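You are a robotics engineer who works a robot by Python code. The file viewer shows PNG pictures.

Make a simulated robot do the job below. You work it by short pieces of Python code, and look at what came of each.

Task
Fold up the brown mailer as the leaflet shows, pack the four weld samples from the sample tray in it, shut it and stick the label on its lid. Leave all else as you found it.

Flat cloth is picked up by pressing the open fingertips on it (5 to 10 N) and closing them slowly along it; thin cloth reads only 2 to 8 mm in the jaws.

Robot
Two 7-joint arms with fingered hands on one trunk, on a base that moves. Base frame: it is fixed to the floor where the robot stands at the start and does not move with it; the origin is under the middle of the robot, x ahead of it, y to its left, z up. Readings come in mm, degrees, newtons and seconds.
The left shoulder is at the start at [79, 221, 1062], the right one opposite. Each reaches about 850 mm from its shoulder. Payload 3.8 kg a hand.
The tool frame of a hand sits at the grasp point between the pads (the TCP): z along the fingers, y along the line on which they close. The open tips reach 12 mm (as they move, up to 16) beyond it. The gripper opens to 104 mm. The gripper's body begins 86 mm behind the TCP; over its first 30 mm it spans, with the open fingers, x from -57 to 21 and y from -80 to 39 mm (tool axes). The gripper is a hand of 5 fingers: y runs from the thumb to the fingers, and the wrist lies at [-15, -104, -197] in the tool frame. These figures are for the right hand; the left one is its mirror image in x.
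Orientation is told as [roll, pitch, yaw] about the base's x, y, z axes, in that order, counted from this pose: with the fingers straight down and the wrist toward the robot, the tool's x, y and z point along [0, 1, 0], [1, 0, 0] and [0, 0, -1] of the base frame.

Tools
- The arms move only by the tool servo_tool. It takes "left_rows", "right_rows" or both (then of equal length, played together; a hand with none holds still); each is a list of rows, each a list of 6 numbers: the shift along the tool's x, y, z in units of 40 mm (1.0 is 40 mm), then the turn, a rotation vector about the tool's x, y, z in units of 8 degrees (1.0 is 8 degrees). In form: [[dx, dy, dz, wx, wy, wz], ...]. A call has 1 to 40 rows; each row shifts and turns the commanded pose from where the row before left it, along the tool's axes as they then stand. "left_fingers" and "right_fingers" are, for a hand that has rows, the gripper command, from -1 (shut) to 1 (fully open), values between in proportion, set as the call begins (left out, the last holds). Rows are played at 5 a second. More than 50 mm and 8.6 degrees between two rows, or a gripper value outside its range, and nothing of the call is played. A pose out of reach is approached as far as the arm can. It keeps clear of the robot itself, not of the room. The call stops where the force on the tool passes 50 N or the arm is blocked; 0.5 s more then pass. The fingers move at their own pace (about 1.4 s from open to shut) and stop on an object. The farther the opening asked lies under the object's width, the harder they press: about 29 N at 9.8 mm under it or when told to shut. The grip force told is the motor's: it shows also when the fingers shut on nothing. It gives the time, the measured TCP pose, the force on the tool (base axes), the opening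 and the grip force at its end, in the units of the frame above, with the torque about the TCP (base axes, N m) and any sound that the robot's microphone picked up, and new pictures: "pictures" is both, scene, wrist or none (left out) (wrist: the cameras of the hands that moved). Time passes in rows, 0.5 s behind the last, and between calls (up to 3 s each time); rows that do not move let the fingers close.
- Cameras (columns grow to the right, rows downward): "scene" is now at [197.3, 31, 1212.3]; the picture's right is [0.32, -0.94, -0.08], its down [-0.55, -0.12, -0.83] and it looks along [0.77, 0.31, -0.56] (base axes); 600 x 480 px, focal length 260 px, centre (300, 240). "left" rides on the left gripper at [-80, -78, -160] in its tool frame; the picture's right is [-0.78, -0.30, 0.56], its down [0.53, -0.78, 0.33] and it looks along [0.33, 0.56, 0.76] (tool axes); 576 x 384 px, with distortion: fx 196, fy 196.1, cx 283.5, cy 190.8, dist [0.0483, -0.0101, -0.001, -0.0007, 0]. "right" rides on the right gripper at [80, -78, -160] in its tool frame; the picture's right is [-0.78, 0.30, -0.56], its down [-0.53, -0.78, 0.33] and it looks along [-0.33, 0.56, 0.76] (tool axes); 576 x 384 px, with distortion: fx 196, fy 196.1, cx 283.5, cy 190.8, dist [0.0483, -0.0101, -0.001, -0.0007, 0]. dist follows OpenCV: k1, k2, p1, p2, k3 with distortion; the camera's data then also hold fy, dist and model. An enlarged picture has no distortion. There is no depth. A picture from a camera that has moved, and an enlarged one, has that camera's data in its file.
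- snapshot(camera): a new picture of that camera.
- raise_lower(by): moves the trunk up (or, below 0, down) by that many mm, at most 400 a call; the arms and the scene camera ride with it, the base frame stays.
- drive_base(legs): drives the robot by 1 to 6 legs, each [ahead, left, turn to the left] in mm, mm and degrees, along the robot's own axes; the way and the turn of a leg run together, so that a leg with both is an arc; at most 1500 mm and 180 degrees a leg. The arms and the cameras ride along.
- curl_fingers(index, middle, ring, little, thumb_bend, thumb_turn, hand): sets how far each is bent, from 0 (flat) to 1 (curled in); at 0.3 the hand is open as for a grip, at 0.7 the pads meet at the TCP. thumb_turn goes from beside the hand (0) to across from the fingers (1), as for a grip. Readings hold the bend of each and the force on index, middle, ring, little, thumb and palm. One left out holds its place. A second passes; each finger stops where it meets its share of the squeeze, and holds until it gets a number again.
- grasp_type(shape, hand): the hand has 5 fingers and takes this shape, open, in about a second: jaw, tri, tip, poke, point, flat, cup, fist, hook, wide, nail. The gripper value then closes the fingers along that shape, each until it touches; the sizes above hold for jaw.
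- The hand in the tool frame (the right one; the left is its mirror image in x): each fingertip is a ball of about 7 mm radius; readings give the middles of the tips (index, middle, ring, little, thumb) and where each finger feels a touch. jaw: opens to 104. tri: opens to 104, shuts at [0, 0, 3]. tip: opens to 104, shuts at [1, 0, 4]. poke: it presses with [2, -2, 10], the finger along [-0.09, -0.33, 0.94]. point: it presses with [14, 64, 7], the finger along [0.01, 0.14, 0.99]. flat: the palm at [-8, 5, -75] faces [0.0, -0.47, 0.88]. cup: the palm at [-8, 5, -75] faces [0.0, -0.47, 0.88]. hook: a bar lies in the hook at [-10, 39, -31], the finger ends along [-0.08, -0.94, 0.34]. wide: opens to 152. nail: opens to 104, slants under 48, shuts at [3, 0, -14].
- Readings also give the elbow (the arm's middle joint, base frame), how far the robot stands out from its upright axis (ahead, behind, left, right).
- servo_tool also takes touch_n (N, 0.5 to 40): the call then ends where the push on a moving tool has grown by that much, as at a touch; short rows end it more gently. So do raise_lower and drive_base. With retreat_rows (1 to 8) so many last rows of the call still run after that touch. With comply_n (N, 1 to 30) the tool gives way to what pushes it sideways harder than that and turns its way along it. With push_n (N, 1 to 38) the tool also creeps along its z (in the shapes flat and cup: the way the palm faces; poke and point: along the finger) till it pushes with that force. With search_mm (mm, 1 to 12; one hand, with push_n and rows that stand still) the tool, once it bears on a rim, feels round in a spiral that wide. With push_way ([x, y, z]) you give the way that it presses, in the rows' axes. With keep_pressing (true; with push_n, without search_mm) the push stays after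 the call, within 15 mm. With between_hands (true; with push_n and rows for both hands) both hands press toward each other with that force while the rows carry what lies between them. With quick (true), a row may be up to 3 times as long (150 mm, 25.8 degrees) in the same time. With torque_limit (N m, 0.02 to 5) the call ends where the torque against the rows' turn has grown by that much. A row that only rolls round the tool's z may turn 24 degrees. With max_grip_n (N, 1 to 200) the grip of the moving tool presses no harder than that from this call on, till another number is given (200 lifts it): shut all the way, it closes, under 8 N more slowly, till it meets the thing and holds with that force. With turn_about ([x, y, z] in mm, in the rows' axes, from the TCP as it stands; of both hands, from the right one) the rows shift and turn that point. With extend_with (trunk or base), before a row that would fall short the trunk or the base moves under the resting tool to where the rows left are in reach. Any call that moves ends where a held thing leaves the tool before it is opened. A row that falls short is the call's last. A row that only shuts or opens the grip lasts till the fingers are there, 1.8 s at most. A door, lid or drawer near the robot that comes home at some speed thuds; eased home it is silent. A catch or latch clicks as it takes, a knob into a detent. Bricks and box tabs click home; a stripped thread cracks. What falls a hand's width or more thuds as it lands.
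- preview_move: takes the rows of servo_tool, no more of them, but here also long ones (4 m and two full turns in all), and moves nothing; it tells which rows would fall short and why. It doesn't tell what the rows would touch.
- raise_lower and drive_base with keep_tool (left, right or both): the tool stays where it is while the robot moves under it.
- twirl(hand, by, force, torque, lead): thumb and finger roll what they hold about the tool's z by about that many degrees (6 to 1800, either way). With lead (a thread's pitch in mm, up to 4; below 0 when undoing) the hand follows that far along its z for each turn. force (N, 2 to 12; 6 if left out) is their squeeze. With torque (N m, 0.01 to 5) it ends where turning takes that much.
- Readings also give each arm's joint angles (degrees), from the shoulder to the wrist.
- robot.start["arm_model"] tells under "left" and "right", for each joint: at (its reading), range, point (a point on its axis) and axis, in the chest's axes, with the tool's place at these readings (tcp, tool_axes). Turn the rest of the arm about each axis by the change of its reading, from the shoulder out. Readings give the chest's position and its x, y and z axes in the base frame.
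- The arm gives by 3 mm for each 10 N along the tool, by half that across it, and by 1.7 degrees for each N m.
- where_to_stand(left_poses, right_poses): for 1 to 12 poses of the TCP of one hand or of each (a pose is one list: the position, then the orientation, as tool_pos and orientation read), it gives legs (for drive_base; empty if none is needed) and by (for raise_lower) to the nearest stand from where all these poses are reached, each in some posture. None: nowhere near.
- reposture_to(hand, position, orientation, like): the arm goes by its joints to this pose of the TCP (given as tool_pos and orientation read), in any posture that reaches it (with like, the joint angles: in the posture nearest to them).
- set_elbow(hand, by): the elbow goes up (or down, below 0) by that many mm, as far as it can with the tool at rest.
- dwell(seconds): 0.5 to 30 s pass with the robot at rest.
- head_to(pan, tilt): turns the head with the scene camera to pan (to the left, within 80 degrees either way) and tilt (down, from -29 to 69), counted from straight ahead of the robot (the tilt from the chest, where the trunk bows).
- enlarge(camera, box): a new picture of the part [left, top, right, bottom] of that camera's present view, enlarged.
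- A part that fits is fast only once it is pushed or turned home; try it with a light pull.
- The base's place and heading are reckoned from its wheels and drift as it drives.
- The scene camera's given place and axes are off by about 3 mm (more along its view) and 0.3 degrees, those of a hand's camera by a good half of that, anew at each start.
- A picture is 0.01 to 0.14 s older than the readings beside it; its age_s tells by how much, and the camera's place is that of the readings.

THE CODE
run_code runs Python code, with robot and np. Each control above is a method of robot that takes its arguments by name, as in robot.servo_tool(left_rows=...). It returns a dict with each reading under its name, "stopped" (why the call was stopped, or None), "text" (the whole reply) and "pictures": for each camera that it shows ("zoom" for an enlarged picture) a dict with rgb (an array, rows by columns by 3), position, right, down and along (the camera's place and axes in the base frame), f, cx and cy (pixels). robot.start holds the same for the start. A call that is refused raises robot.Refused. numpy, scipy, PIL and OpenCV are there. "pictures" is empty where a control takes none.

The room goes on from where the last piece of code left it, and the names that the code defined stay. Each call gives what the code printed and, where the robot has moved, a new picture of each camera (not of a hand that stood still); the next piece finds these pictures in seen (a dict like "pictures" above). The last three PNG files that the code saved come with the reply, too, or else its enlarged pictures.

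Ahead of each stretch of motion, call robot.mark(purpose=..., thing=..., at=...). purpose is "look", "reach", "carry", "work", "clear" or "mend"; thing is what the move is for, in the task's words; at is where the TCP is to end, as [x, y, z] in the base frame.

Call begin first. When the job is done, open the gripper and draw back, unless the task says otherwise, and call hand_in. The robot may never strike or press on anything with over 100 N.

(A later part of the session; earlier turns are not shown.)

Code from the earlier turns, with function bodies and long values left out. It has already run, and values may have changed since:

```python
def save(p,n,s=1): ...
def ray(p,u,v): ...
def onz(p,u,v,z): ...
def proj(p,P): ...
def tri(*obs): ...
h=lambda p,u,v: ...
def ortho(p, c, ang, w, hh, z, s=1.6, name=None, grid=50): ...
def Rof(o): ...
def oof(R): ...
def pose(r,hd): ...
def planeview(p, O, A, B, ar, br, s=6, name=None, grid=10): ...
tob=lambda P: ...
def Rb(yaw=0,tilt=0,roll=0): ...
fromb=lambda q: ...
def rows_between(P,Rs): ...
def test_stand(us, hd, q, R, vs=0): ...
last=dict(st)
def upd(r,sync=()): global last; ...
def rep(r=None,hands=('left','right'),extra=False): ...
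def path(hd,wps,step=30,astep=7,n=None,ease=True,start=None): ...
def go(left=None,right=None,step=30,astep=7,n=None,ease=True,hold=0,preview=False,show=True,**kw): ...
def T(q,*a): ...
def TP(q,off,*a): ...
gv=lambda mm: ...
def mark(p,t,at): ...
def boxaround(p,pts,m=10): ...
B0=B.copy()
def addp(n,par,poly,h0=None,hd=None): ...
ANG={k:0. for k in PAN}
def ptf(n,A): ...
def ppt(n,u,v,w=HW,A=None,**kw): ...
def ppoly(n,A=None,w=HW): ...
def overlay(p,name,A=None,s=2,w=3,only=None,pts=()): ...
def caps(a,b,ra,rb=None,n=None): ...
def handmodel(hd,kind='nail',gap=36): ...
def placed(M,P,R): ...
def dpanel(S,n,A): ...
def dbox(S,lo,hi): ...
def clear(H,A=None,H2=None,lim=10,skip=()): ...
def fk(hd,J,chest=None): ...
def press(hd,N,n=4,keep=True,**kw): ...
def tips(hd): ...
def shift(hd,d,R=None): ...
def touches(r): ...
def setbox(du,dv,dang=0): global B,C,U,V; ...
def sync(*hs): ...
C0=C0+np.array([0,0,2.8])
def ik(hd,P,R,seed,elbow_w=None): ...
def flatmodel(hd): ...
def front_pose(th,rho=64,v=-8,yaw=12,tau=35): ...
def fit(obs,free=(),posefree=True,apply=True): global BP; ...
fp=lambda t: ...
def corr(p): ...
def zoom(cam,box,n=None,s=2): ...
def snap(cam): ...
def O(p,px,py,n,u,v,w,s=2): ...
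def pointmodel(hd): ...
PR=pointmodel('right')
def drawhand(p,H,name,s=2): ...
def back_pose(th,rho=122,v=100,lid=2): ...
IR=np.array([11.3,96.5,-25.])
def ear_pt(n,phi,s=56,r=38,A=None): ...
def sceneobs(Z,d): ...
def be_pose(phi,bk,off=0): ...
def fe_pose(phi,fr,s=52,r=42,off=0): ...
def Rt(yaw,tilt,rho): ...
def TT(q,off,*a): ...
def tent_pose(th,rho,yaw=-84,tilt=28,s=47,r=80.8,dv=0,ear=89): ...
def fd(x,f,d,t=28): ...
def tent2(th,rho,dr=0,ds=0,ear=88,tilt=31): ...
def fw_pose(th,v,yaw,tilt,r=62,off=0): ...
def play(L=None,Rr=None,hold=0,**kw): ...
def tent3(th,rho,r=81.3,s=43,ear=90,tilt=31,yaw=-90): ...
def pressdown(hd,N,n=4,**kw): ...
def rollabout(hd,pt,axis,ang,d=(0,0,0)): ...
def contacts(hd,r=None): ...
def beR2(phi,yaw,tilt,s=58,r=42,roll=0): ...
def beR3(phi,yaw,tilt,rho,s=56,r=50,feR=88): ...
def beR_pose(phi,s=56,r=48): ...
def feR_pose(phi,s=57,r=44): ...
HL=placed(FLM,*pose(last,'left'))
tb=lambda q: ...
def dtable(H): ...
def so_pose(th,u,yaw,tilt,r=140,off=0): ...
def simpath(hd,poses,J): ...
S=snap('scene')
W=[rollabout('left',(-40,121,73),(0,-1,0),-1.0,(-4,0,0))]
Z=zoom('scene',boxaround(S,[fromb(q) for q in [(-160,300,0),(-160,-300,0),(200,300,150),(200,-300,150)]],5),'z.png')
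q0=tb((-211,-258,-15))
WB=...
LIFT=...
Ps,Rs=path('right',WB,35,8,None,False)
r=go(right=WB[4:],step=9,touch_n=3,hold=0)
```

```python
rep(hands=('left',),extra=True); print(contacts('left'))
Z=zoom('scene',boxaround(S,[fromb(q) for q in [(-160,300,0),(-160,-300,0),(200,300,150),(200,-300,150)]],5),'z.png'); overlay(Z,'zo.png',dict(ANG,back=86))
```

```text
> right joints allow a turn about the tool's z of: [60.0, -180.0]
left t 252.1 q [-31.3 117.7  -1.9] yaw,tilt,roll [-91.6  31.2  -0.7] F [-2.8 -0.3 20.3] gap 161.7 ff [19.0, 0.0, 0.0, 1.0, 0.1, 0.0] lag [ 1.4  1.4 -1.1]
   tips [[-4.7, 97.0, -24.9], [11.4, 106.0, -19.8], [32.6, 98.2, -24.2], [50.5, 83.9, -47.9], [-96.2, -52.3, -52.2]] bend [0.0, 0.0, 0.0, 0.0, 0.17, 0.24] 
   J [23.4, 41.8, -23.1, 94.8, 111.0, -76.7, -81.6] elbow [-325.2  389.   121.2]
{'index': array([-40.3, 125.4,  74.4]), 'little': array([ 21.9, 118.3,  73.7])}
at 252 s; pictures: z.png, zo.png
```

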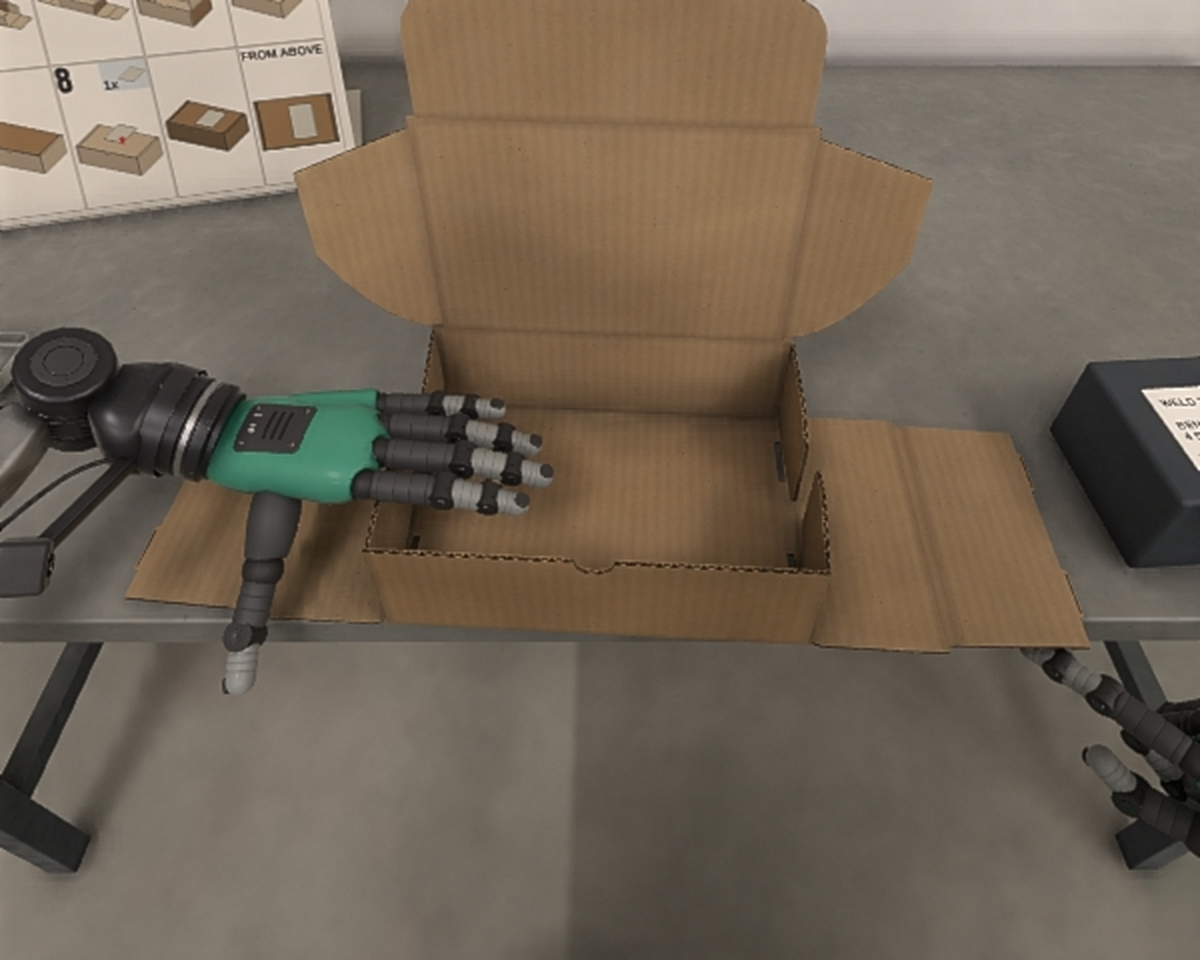

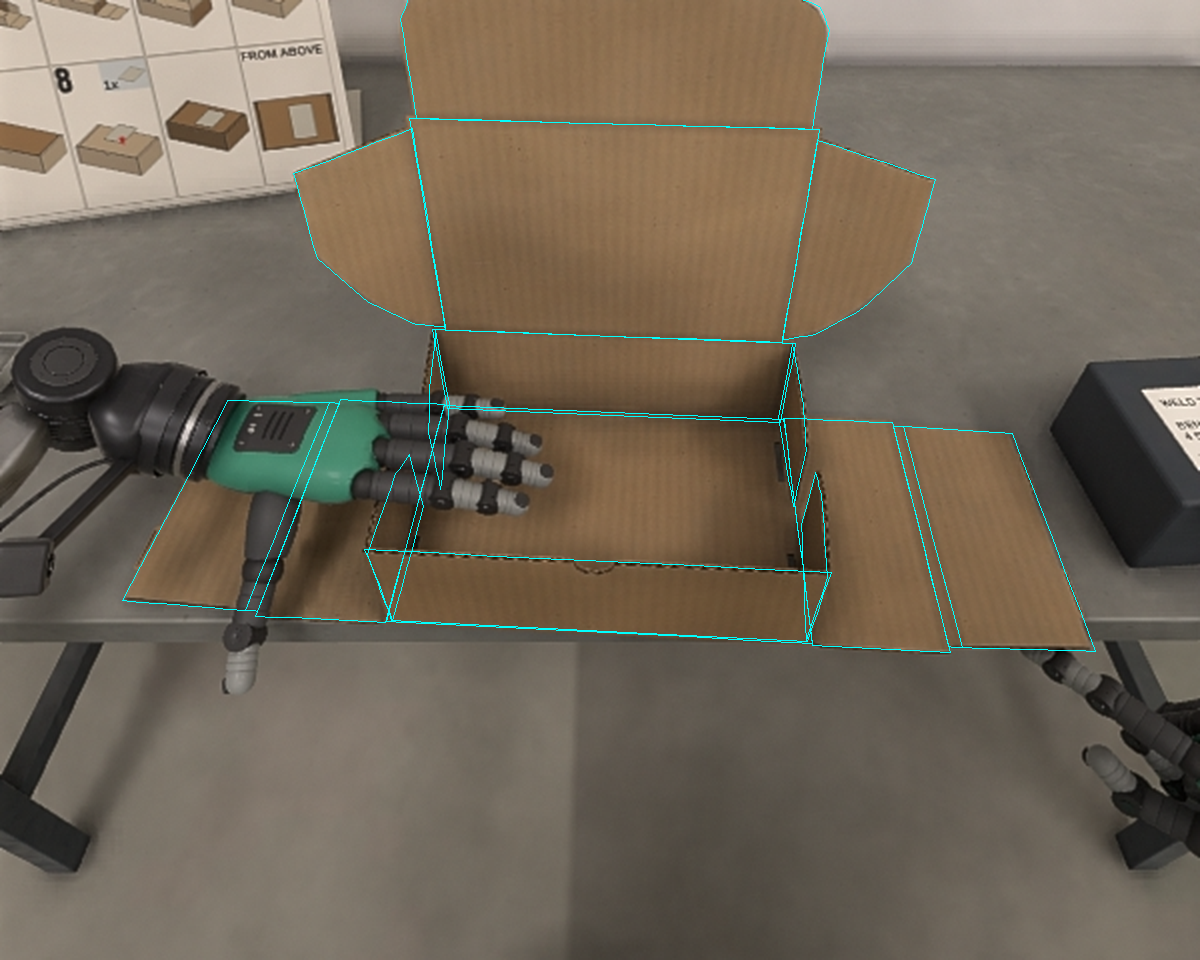

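```python
W=[so_pose(*x,r=136)[0] for x in LIFT[:3]]
mark('work','right side wall',so_pose(*LIFT[-1],r=136)[0][0])
r=go(right=W,step=11,hold=0); rep(hands=('left',))
print(tips('right')[0],contacts('right'),contacts('left'))
Z=zoom('scene',boxaround(S,[fromb(q) for q in [(-160,300,0),(-160,-300,0),(200,300,150),(200,-300,150)]],5),'z.png'); overlay(Z,'zo.png',dict(ANG,back=86,soR=19))
```

```text
> right joints allow a turn about the tool's z of: [60.0, -180.0]
right t 254.7 q [-111.1 -313.6  -28.5] yaw,tilt,roll [41.1 25.2 -0.3] F [-0.6 -0.2 -0.7] gap 54.1 ff [0.6, 0.1, 0.1, 0.0, 0.1, 0.0] lag [-0.6 -2.1  0. ]
  > right joints allow a turn about the tool's z of: [60.0, -180.0]
left t 254.7 q [-31.  118.2  -3.5] yaw,tilt,roll [-91.7  31.5  -0.6] F [-0.8  0.9 17.3] gap 156.9 ff [13.6, 0.0, 0.0, 4.3, 0.0, 0.0] lag [1.1 0.9 0.5]
[ -59.4 -256.1   39.8] {'index': array([ -75.5, -267.1,   54.1])} {'index': array([-42.1, 127.1,  73.3]), 'little': array([ 20.5, 118.3,  70.4])}
at 255 s; pictures: scene, right, left, z.png, zo.png
```

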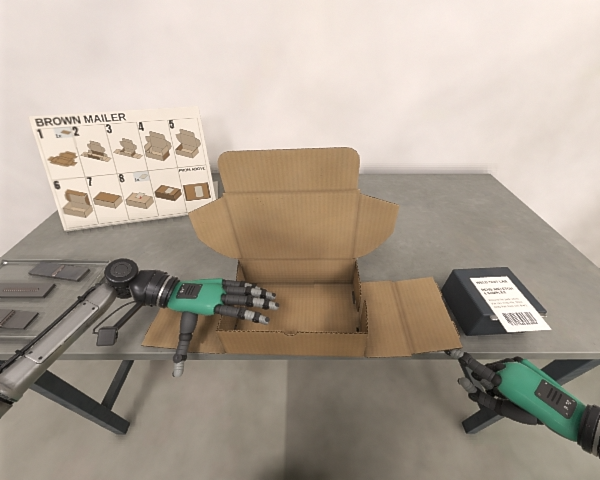

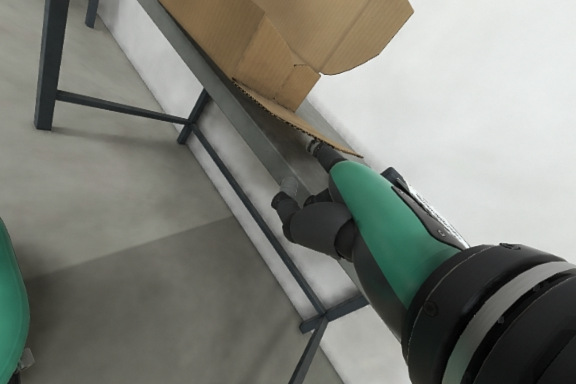

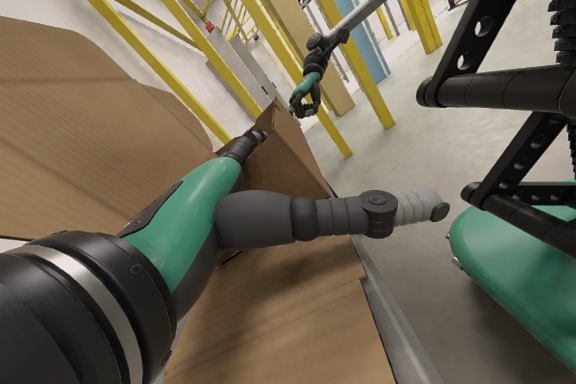

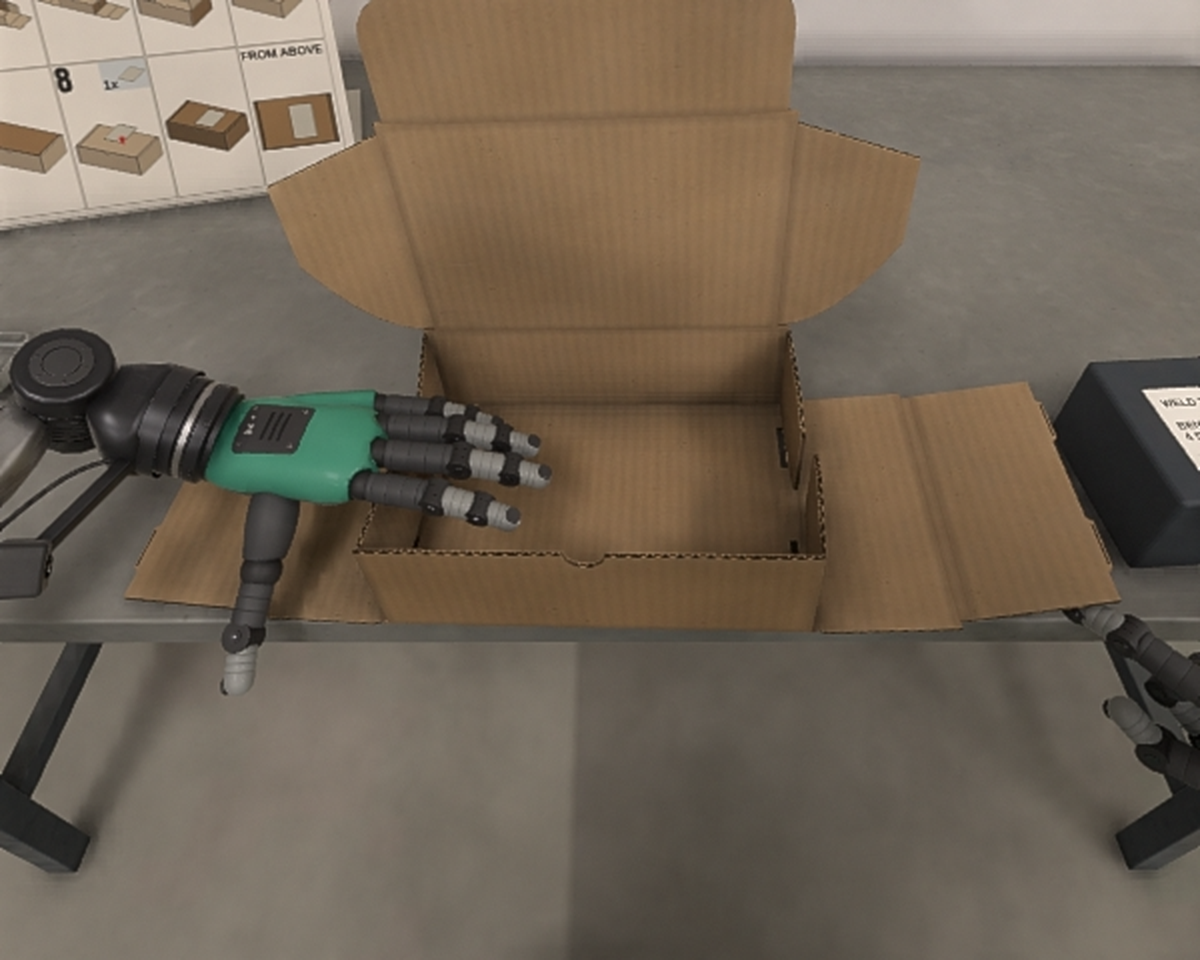

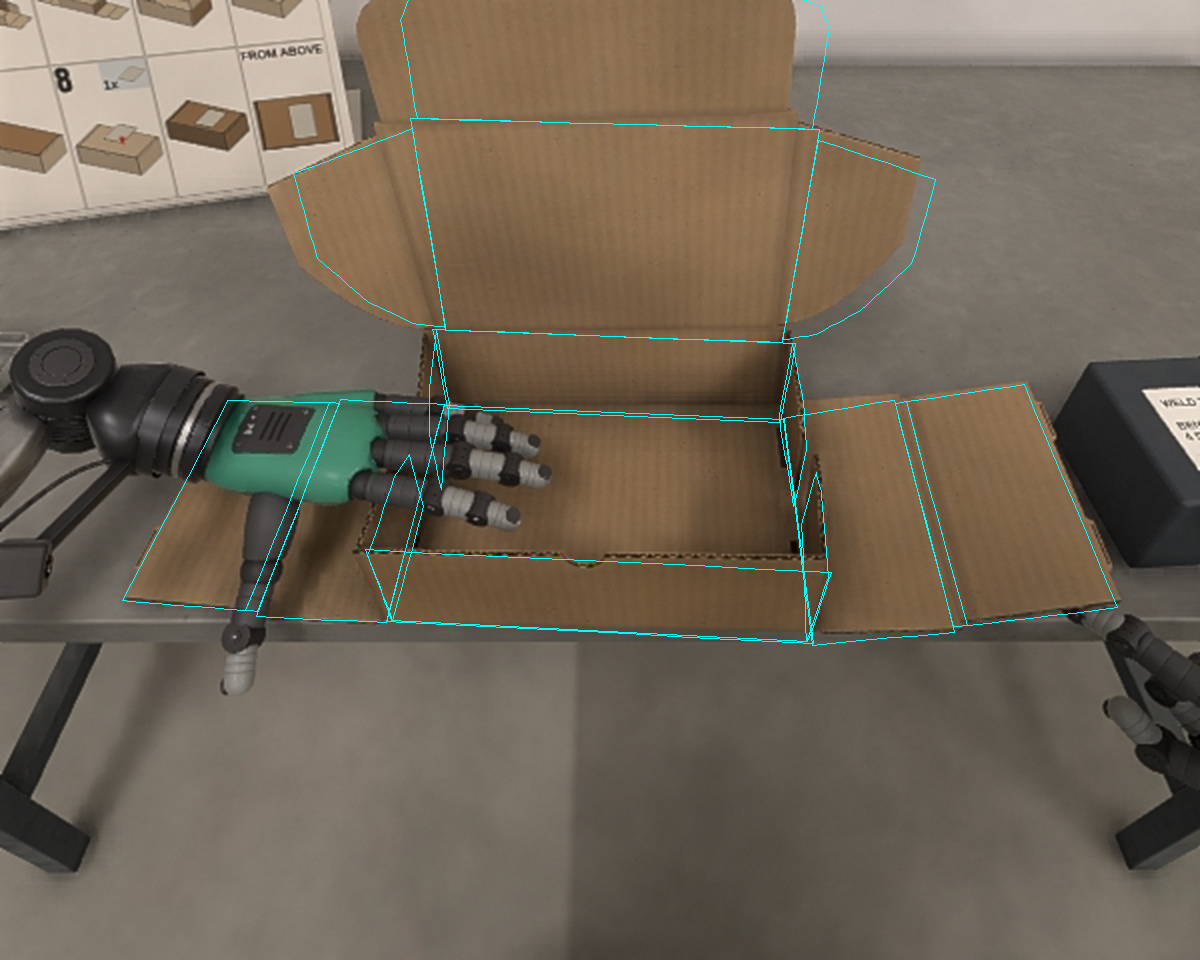

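```python
sync('left')
W=[rollabout('left',(-40,121,73),(0,-1,0),-1.5,(2,-14,0))]
mark('work','left ears',W[0][0])
r=go(left=W,n=3,ease=False,hold=1,push_n=20,push_way=list(W[0][1].T@np.array([0,0,-1.])),keep_pressing=True); sync('left'); print(contacts('left'),contacts('right'),last['right_finger forces'])
Z=zoom('scene',boxaround(S,[fromb(q) for q in [(-160,300,0),(-160,-300,0),(200,300,150),(200,-300,150)]],5),'z.png'); overlay(Z,'zo.png',dict(ANG,back=88,soR=17,srR=6))
```

```text
> left joints allow a turn about the tool's z of: [120.0, -210.0]
left t 256.3 q [-33.1 103.4  -3.6] yaw,tilt,roll [-91.2  31.1  -1.7] F [-5.9  0.2 17.9] gap 164.5 ff [12.4, 0.1, 0.1, 6.4, 0.1, 0.0] lag [ 2.   0.8 -0.1]
{'index': array([-42. , 115.4,  73.6]), 'little': array([ 21.2, 105.7,  70.1])} {'index': array([ -74.2, -259.7,   39.8])} [1.0, 0.1, 0.0, 0.0, 0.1, 0.0]
at 257 s; pictures: scene, left, z.png, zo.png
```

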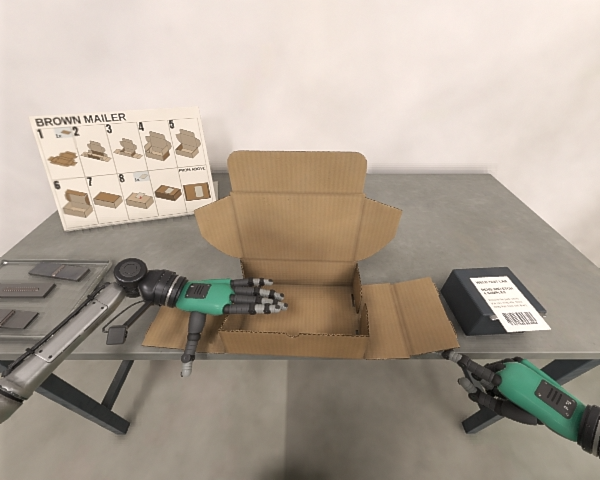

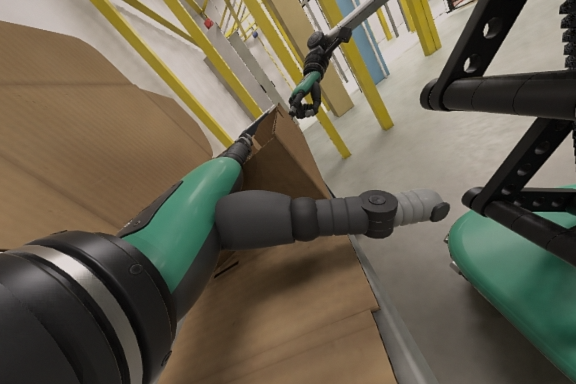

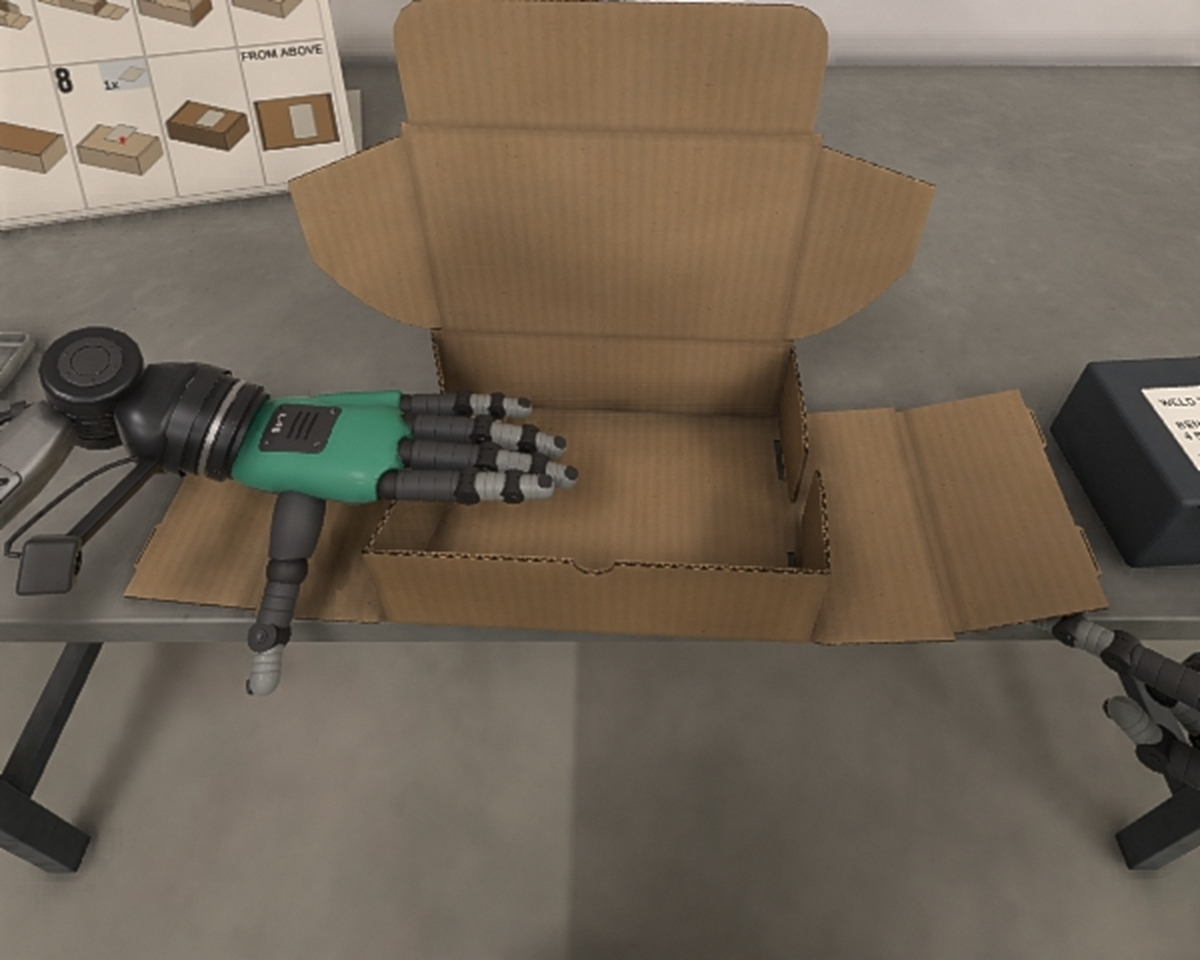

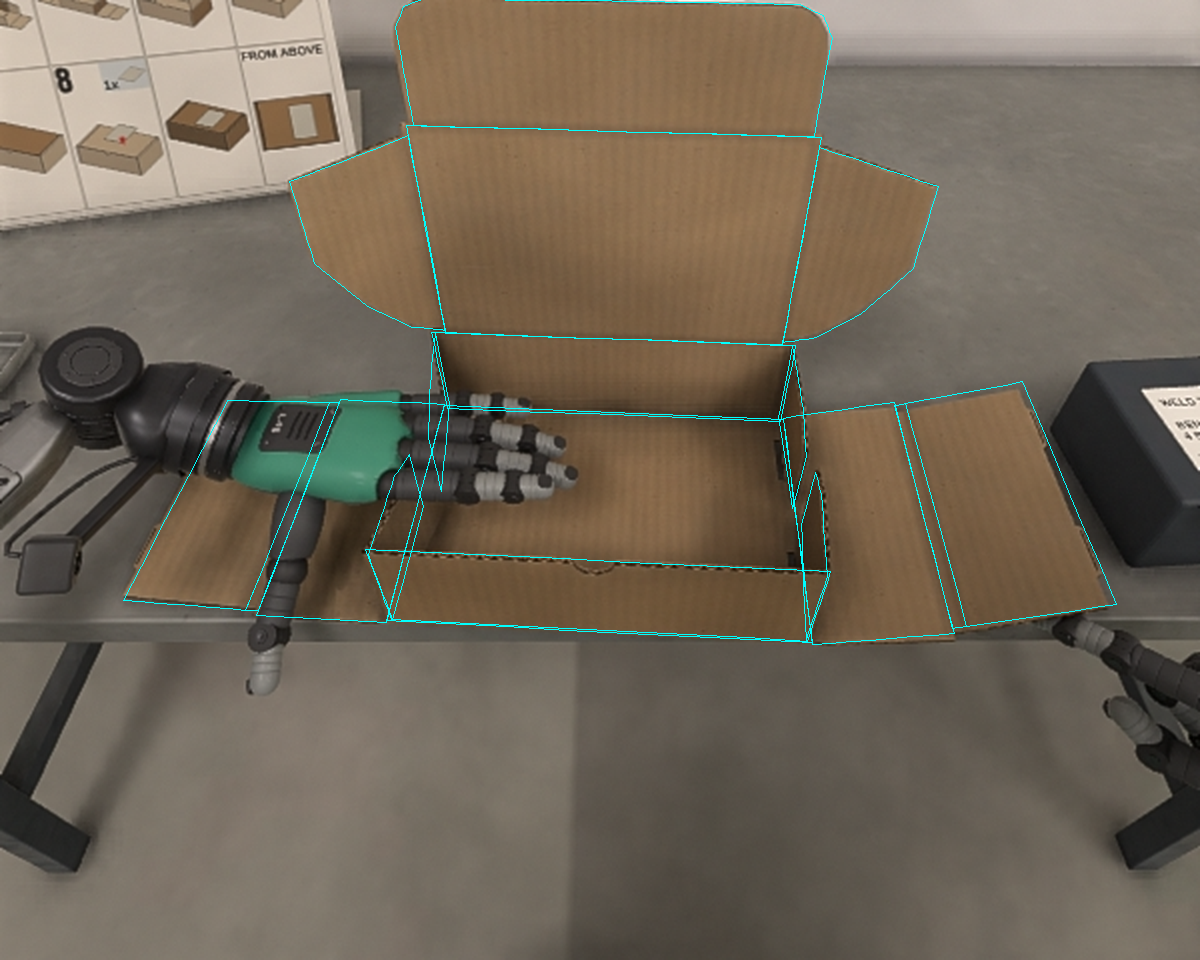

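```python
rep(hands=('right',),extra=True); print(tips('right')[0])
Zr=zoom('right',[200,50,440,210],'zr.png')
Z2=zoom('scene',boxaround(S,[fromb(q) for q in [(-140,-100,0),(-140,-330,0),(90,-100,100),(90,-330,100)]],5),'z2.png')
```

```text
> left joints allow a turn about the tool's z of: [120.0, -210.0]
right t 256.3 q [-110.5 -314.4  -28.3] yaw,tilt,roll [40.9 25.2  0. ] F [-0.5 -0.4 -1.4] gap 45.0 ff [1.0, 0.1, 0.0, 0.0, 0.1, 0.0] lag [-1.2 -1.3 -0.2]
   tips [[19.4, 90.3, -17.9], [-8.9, -11.9, -48.8], [-23.8, -14.7, -54.3], [-35.3, -13.3, -59.7], [20.0, 30.9, -26.6]] bend [0.05, 0.95, 0.95, 0.95, 1.0, 0.85] 
   J [-35.3, 15.0, 35.5, 126.7, 89.7, -61.0, -69.6] elbow [-549.4 -343.8  117.1]
[ -67.2 -251.2   26.3]
at 259 s; pictures: zr.png, z2.png
```

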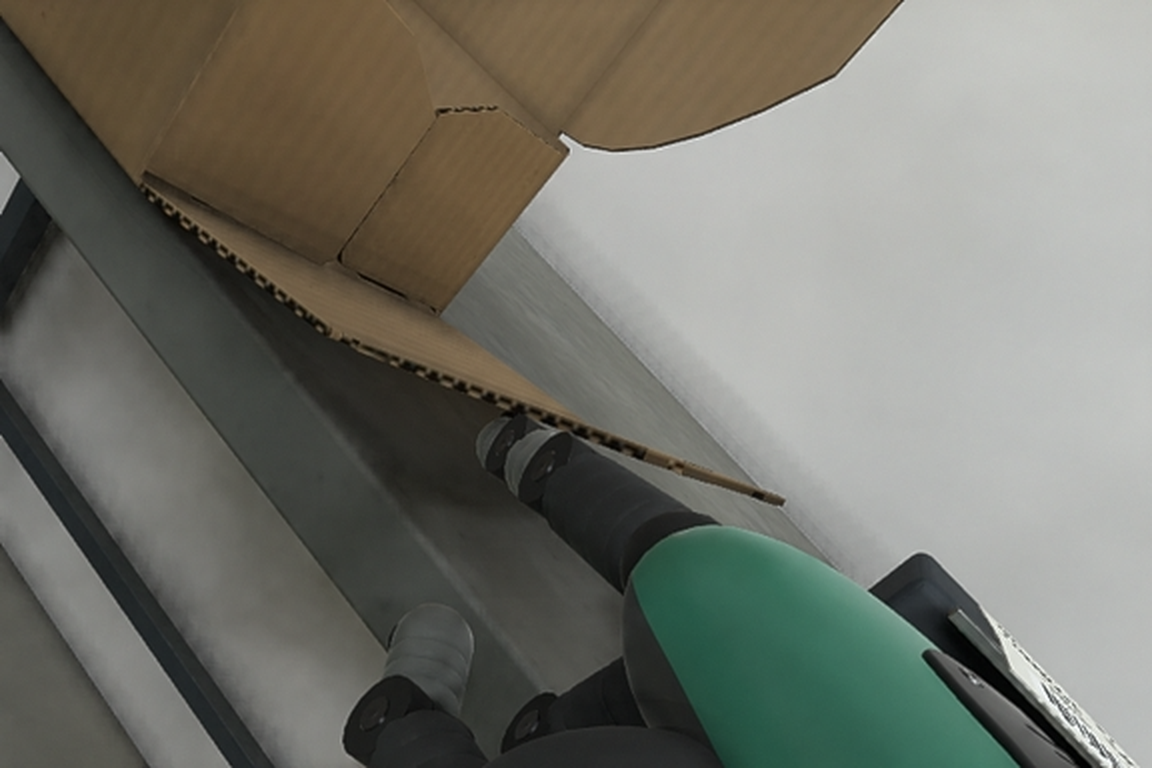

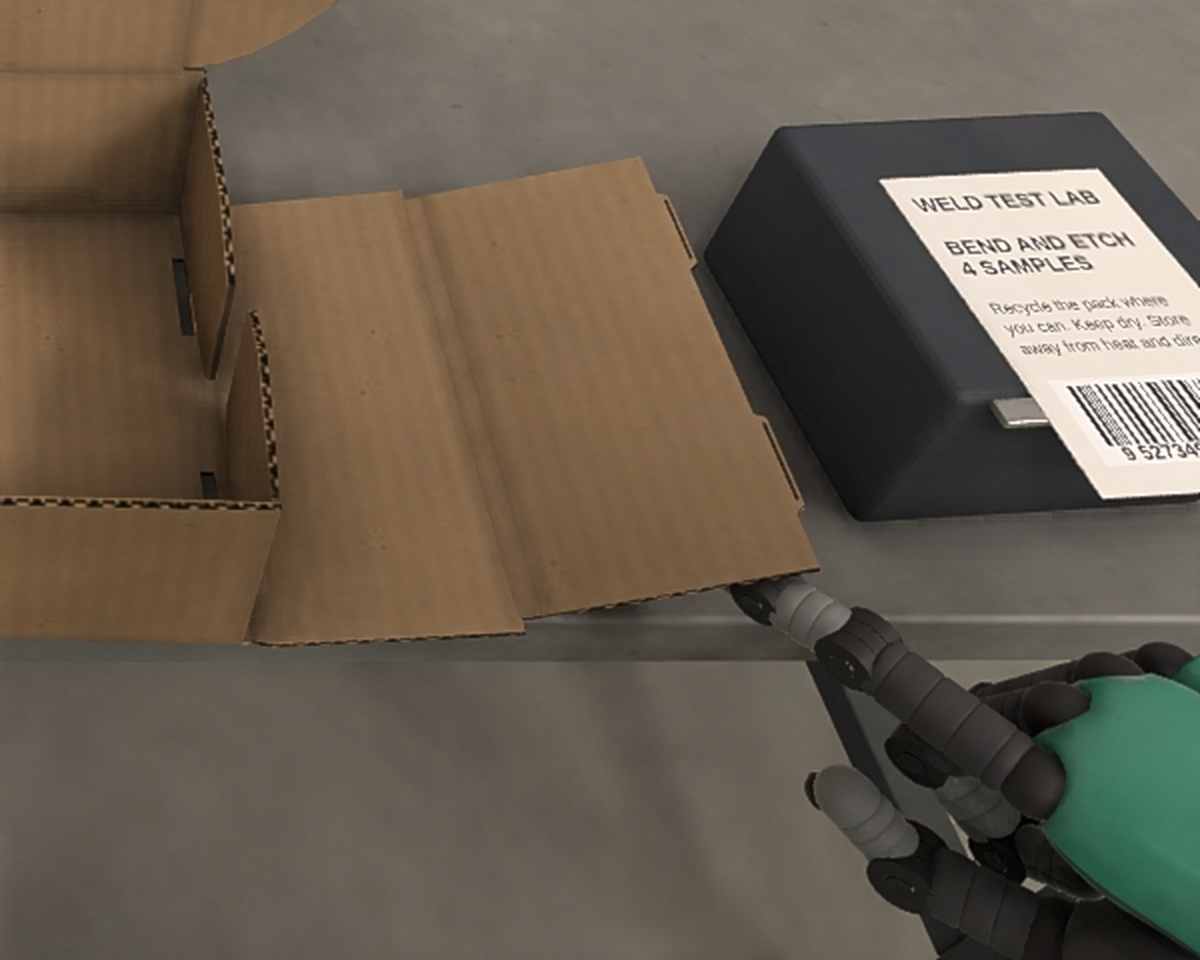

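```python
def ddisp(H):
    return min(min(dbox(S_,(-180,-442,0),(-63,-322,88)),dbox(S_,(-210,-428,78),(-178,-335,90))) for S_ in H.values())
LIFT=((23,-50,40,24,135),(33,-48,41,19,133),(46,-46,48,12,131),(60,-42,63,7,131),(75,-34,79,5,134),(91,-25,90,5,138))
W=[so_pose(*x[:4],r=x[4])[0] for x in LIFT]
Ps,Rs=path('right',W,20,7,None,True)
for P,R in zip(Ps,Rs):
    H=placed(PR,P,R); print(tob(P+R@IR).round(),round(ddisp(H)),round(dtable(H)))
go(right=W,step=16,preview=True)
```

```text
[ -61. -257.   35.] 23 30
[ -54. -254.   42.] 14 32
[ -49. -247.   56.] 2 41
[ -48. -238.   70.] 2 56
[ -46. -227.   83.] 5 71
[ -45. -216.   94.] 6 82
[ -43. -206.  103.] 20 90
[ -41. -195.  112.] 30 97
[ -38. -181.  120.] 45 103
[ -34. -169.  128.] 61 110
[ -31. -154.  133.] 68 115
[ -27. -139.  137.] 79 119
[ -25. -131.  140.] 86 122
15 rows: every row is in reach
right fingertips at the last pose, as now bent (base frame): [[552.0, 195.0, 944.0], [586.0, 86.0, 954.0], [602.0, 84.0, 959.0], [612.0, 87.0, 965.0], [551.0, 126.0, 935.0]]
at 260 s; pictures: scene, right, left
```

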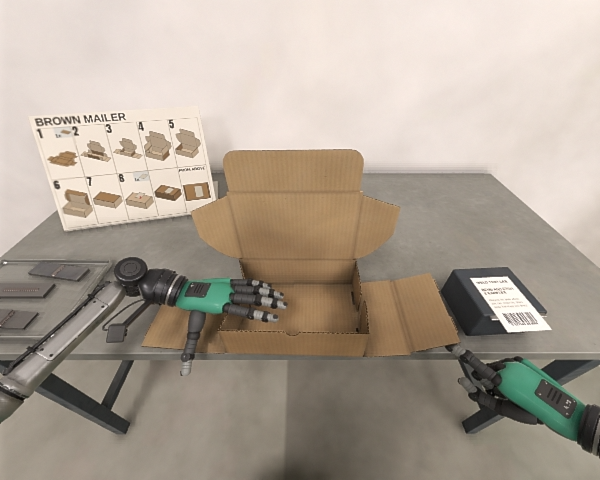

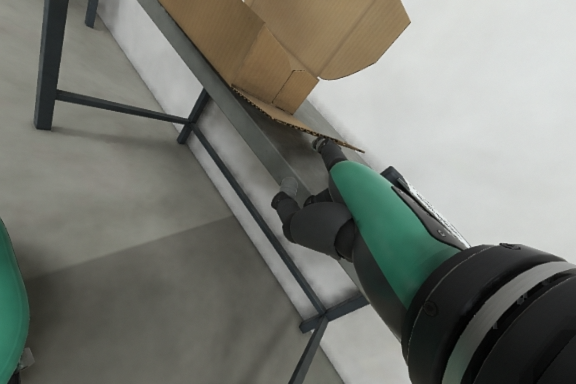

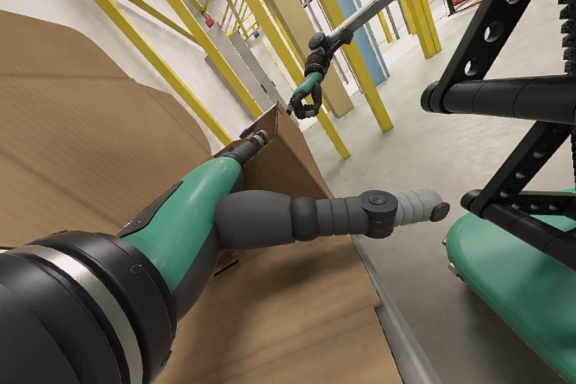

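```python
LIFT=((23,-55,38,24,136),(33,-54,35,20,134),(46,-52,38,13,132),(60,-45,58,7,131),(75,-34,79,5,134),(91,-25,90,5,138))
WL_=[so_pose(*x[:4],r=x[4])[0] for x in LIFT]
Ps,Rs=path('right',WL_,20,7,None,True)
print([round(ddisp(placed(PR,P,R))) for P,R in zip(Ps,Rs)])
sync('left')
W=[rollabout('left',(-40,115,73),(0,-1,0),-1.0,(2,-8,0))]
mark('work','left ears',W[0][0])
r=go(left=W,n=2,ease=False,hold=1,push_n=25,push_way=list(W[0][1].T@np.array([0,0,-1.])),keep_pressing=True); sync('left'); print(contacts('left'))
mark('work','right side wall',WL_[-1][0])
r=go(right=WL_[:3],step=11); rep(hands=('left',))
print(tips('right')[0],contacts('right'),contacts('left'))
Z=zoom('scene',boxaround(S,[fromb(q) for q in [(-160,300,0),(-160,-300,0),(200,300,150),(200,-300,150)]],5),'z.png'); overlay(Z,'zo.png',dict(ANG,back=88,soR=40,srR=14))
```

```text
[23, 18, 14, 16, 20, 23, 20, 25, 33, 40, 51, 61, 69, 80, 86]
  > left joints allow a turn about the tool's z of: [120.0, -210.0]
left t 260.6 q [-30.5  97.3  -3.2] yaw,tilt,roll [-90.3  31.3  -3.3] F [-4.2  1.4 22.4] gap 155.0 ff [21.4, 0.0, 0.0, 1.6, 0.0, 0.0] lag [-1.9 -1.9 -0.5]
{'index': array([-36.9, 109.5,  74.4]), 'little': array([25.2, 99.3, 68.3])}
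  > right hand out of reach, approached as far as the arm can: row 9 (row 9: joint 4 at its end (1 is at the shoulder); short by 7.0 mm and 1.0 degrees)
  > right joints allow a turn about the tool's z of: [0.0, -200.0]
right t 263.0 q [-113.3 -289.2   36.9] yaw,tilt,roll [37.5 14.2  0. ] F [ 0.9 -0.3 -1.4] gap 50.2 ff [1.0, 0.1, 0.0, 0.1, 0.0, 0.0] lag [-1.4  3.   7.2]
  > right hand out of reach, approached as far as the arm can: row 9 (row 9: joint 4 at its end (1 is at the shoulder); short by 7.0 mm and 1.0 degrees)
  > right joints allow a turn about the tool's z of: [0.0, -200.0]
left t 263.0 q [-29.2  96.9  -3.7] yaw,tilt,roll [-90.4  31.3  -3.3] F [-2.  -0.4 25. ] gap 155.9 ff [17.6, 0.0, 0.0, 6.3, 0.0, 0.1] lag [-1.4  0.4  0.5]
[ -47.4 -236.3   81. ] {'index': array([ -62.9, -238.2,  100.5])} {'index': array([-35.3, 109.8,  72.9]), 'little': array([25.4, 97.5, 67. ])}
at 263 s; pictures: scene, right, left, z.png, zo.png
```

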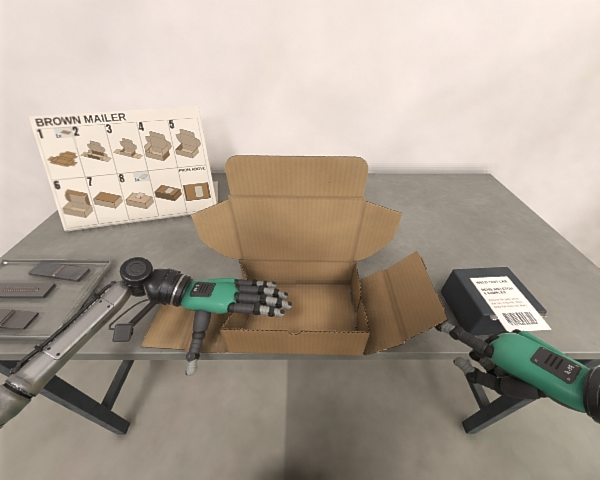

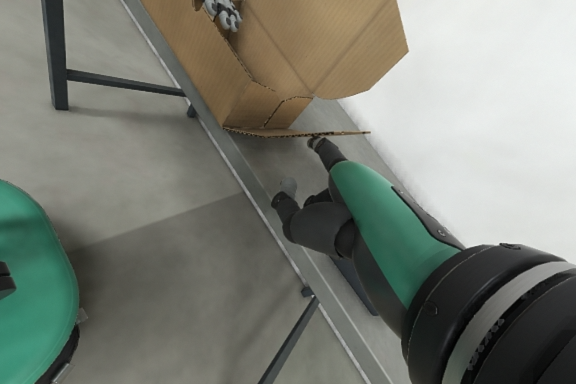

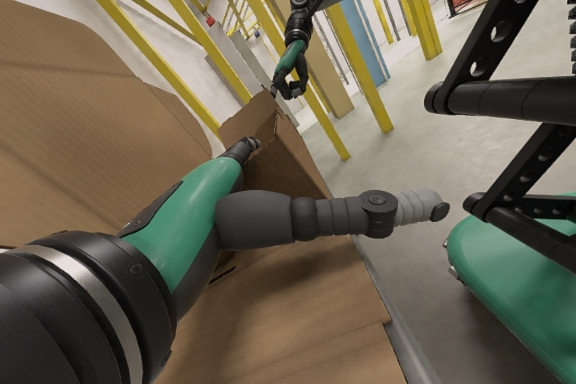

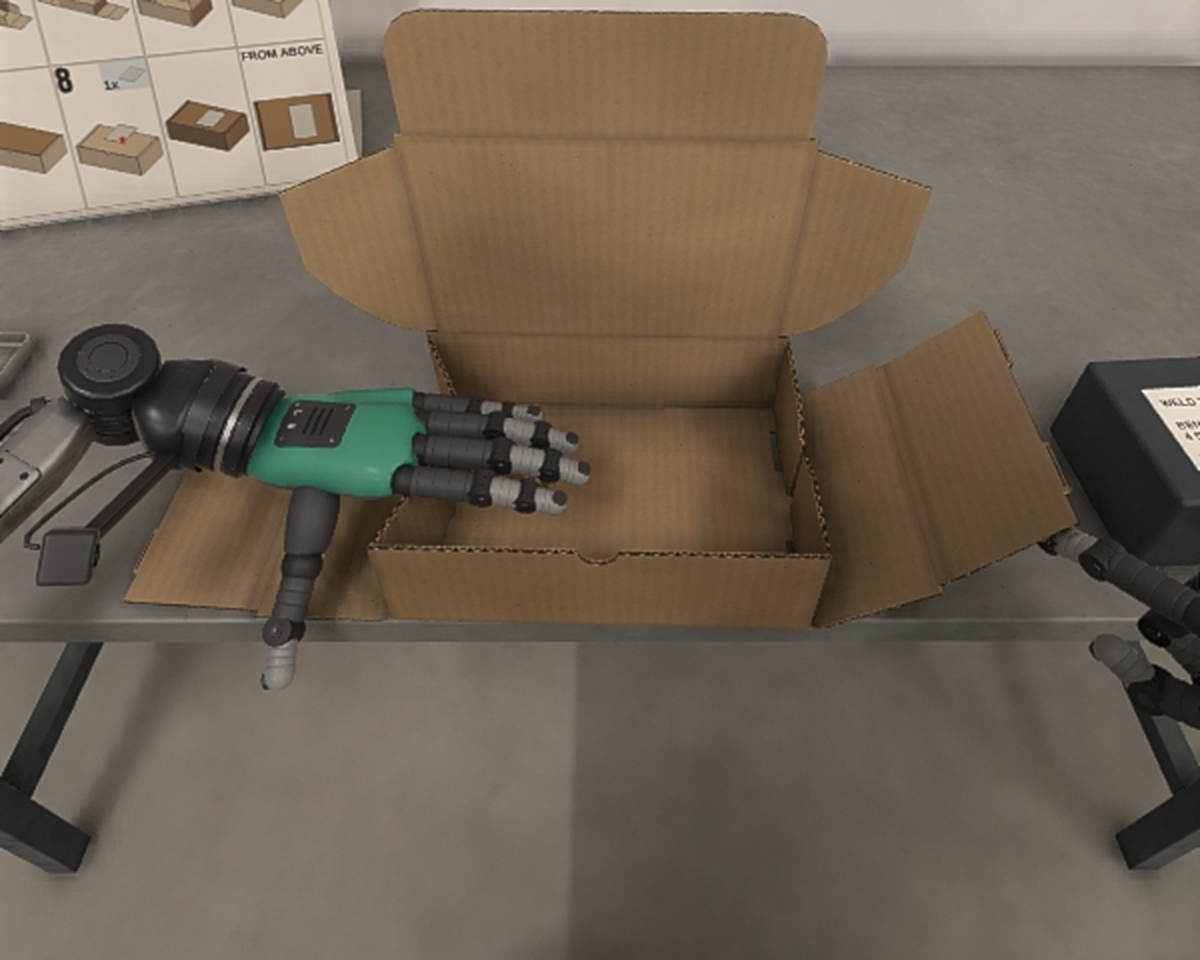

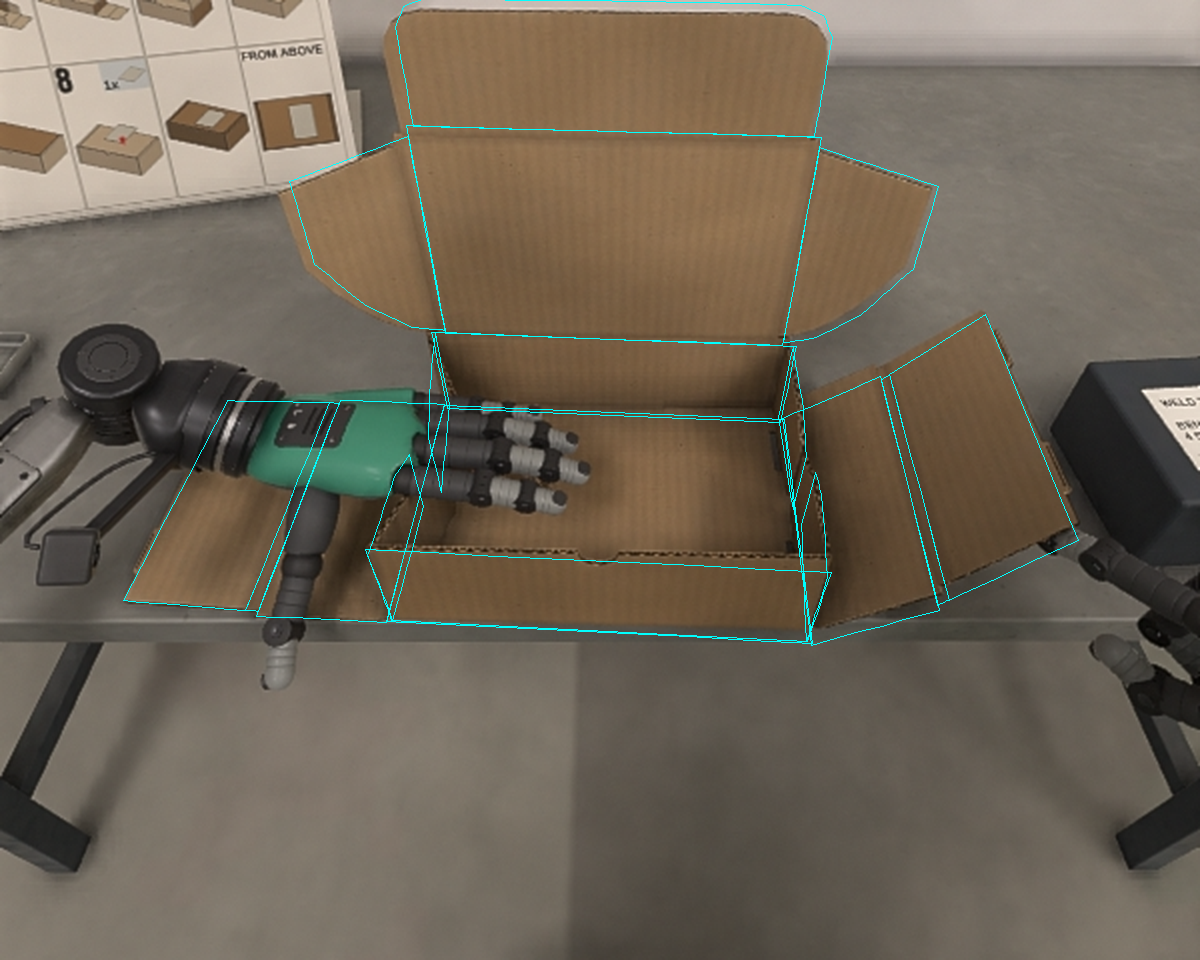

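```python
obs=[(Z,126,600,2,'siL',-76.5,286,3),(Z,369,547,2,'front',-158.4,122.1,1.5),(Z,831,555,2,'front',-158.4,-122.1,1.5),(Z,429,333,2,'back',158.4,122.1,1.5),(Z,789,337,2,'back',158.4,-122.1,1.5),(Z,814,628,2,'soR',-81.4,-124.6,1.5),(Z,386,620,2,'soL',-81.4,124.6,1.5),
 (Z,941,595,2,'soR',-81.4,-202.6,1.5),(Z,877,367,2,'soR',81.4,-202.6,1.5),(Z,1076,524,2,'siR',-76.5,-286,1.5),(Z,983,312,2,'siR',76.5,-286,1.5),(Z,803,456,2,'feR',-140,-198.6,1.5),(Z,789,494,2,'beR',83.4,-198.6,1.5)]
ANG.update(soR=40,srR=10)
fit(obs,('back','front','soR','srR','feR','beR'))
sync('right')
LIFT=((52,-52,50,9,131),(62,-46,63,6,131),(76,-35,80,5,134),(90,-25,90,5,138))
WL_=[so_pose(*x[:4],r=x[4])[0] for x in LIFT]
Ps,Rs=path('right',WL_,20,7,None,True)
print([round(ddisp(placed(PR,P,R))) for P,R in zip(Ps,Rs)])
go(right=WL_,step=14,preview=True)
```

```text
pose [-120.7    0.1   -1.5] {'back': np.float64(90.8), 'front': np.float64(91.1), 'soR': np.float64(34.6), 'srR': np.float64(16.6), 'feR': np.float64(89.9), 'beR': np.float64(89.5)} res [1.5 0.8 0.6 2.2 0.4 1.4 2.5 0.9 1.4 1.8 2.  0.3 2.5]
[20, 19, 19, 32, 37, 49, 62, 70, 79, 91, 97]
13 rows: every row is in reach
right fingertips at the last pose, as now bent (base frame): [[569.0, 206.0, 936.0], [598.0, 104.0, 955.0], [614.0, 103.0, 960.0], [624.0, 106.0, 966.0], [562.0, 143.0, 936.0]]
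at 265 s; pictures: scene, left
```

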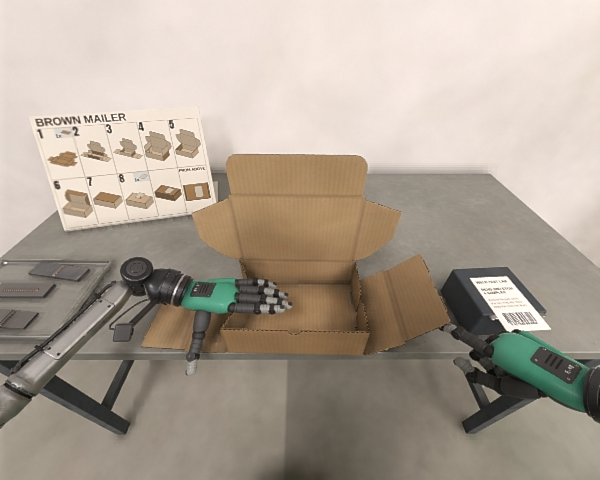

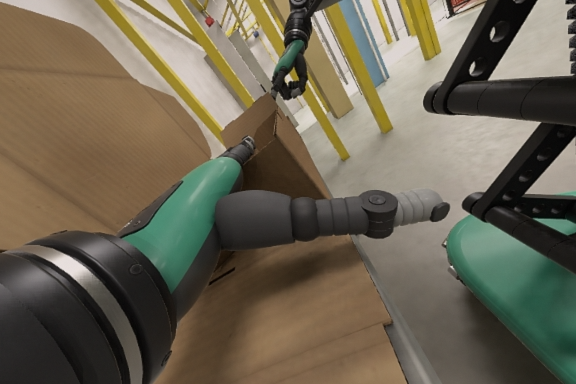

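```python
LIFT=((52,-52,50,9,131),(62,-46,63,8,133),(76,-38,80,10,138),(88,-30,90,16,144))
WL_=[so_pose(*x[:4],r=x[4])[0] for x in LIFT]
Ps,Rs=path('right',WL_,20,7,None,True)
print([round(ddisp(placed(PR,P,R))) for P,R in zip(Ps,Rs)])
mark('work','right side wall',WL_[-1][0])
r=go(right=WL_,step=16,max_grip_n=30); rep(hands=('left',))
print(tips('right')[0],contacts('right'),contacts('left'),last['right_joint angles'])
Z=zoom('scene',boxaround(S,[fromb(q) for q in [(-160,300,0),(-160,-300,0),(200,300,150),(200,-300,150)]],5),'z.png'); overlay(Z,'zo.png',dict(ANG,soR=84,srR=12))
```

```text
[20, 19, 19, 32, 36, 47, 60, 66, 72, 81, 83]
  > right joints allow a turn about the tool's z of: [200.0, -130.0]
right t 268.4 q [ -19.5 -205.2   96.1] yaw,tilt,roll [90.2 16.2 -0.1] F [-0.3 -0.6 -0.1] gap 51.8 ff [0.9, 0.1, 0.0, 0.0, 0.0, 0.0] lag [ 0.8 -0.2 -1.2]
  > right joints allow a turn about the tool's z of: [200.0, -130.0]
left t 268.4 q [-33.9  95.1  -2.9] yaw,tilt,roll [-92.   31.2  -3.3] F [-2.1 -0.9 23.9] gap 165.8 ff [18.6, 0.0, 0.0, 6.1, 0.1, 0.4] lag [-1.   2.1 -0.3]
[ -40.4 -118.8  148.9] {'index': array([ -36.6, -111.5,  152.6])} {'index': array([-39.6, 107.7,  74.4]), 'little': array([24.5, 93.2, 70.2])} [26.2, 49.3, -8.8, 107.3, 102.9, -86.8, -60.7]
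at 268 s; pictures: scene, right, z.png, zo.png
```

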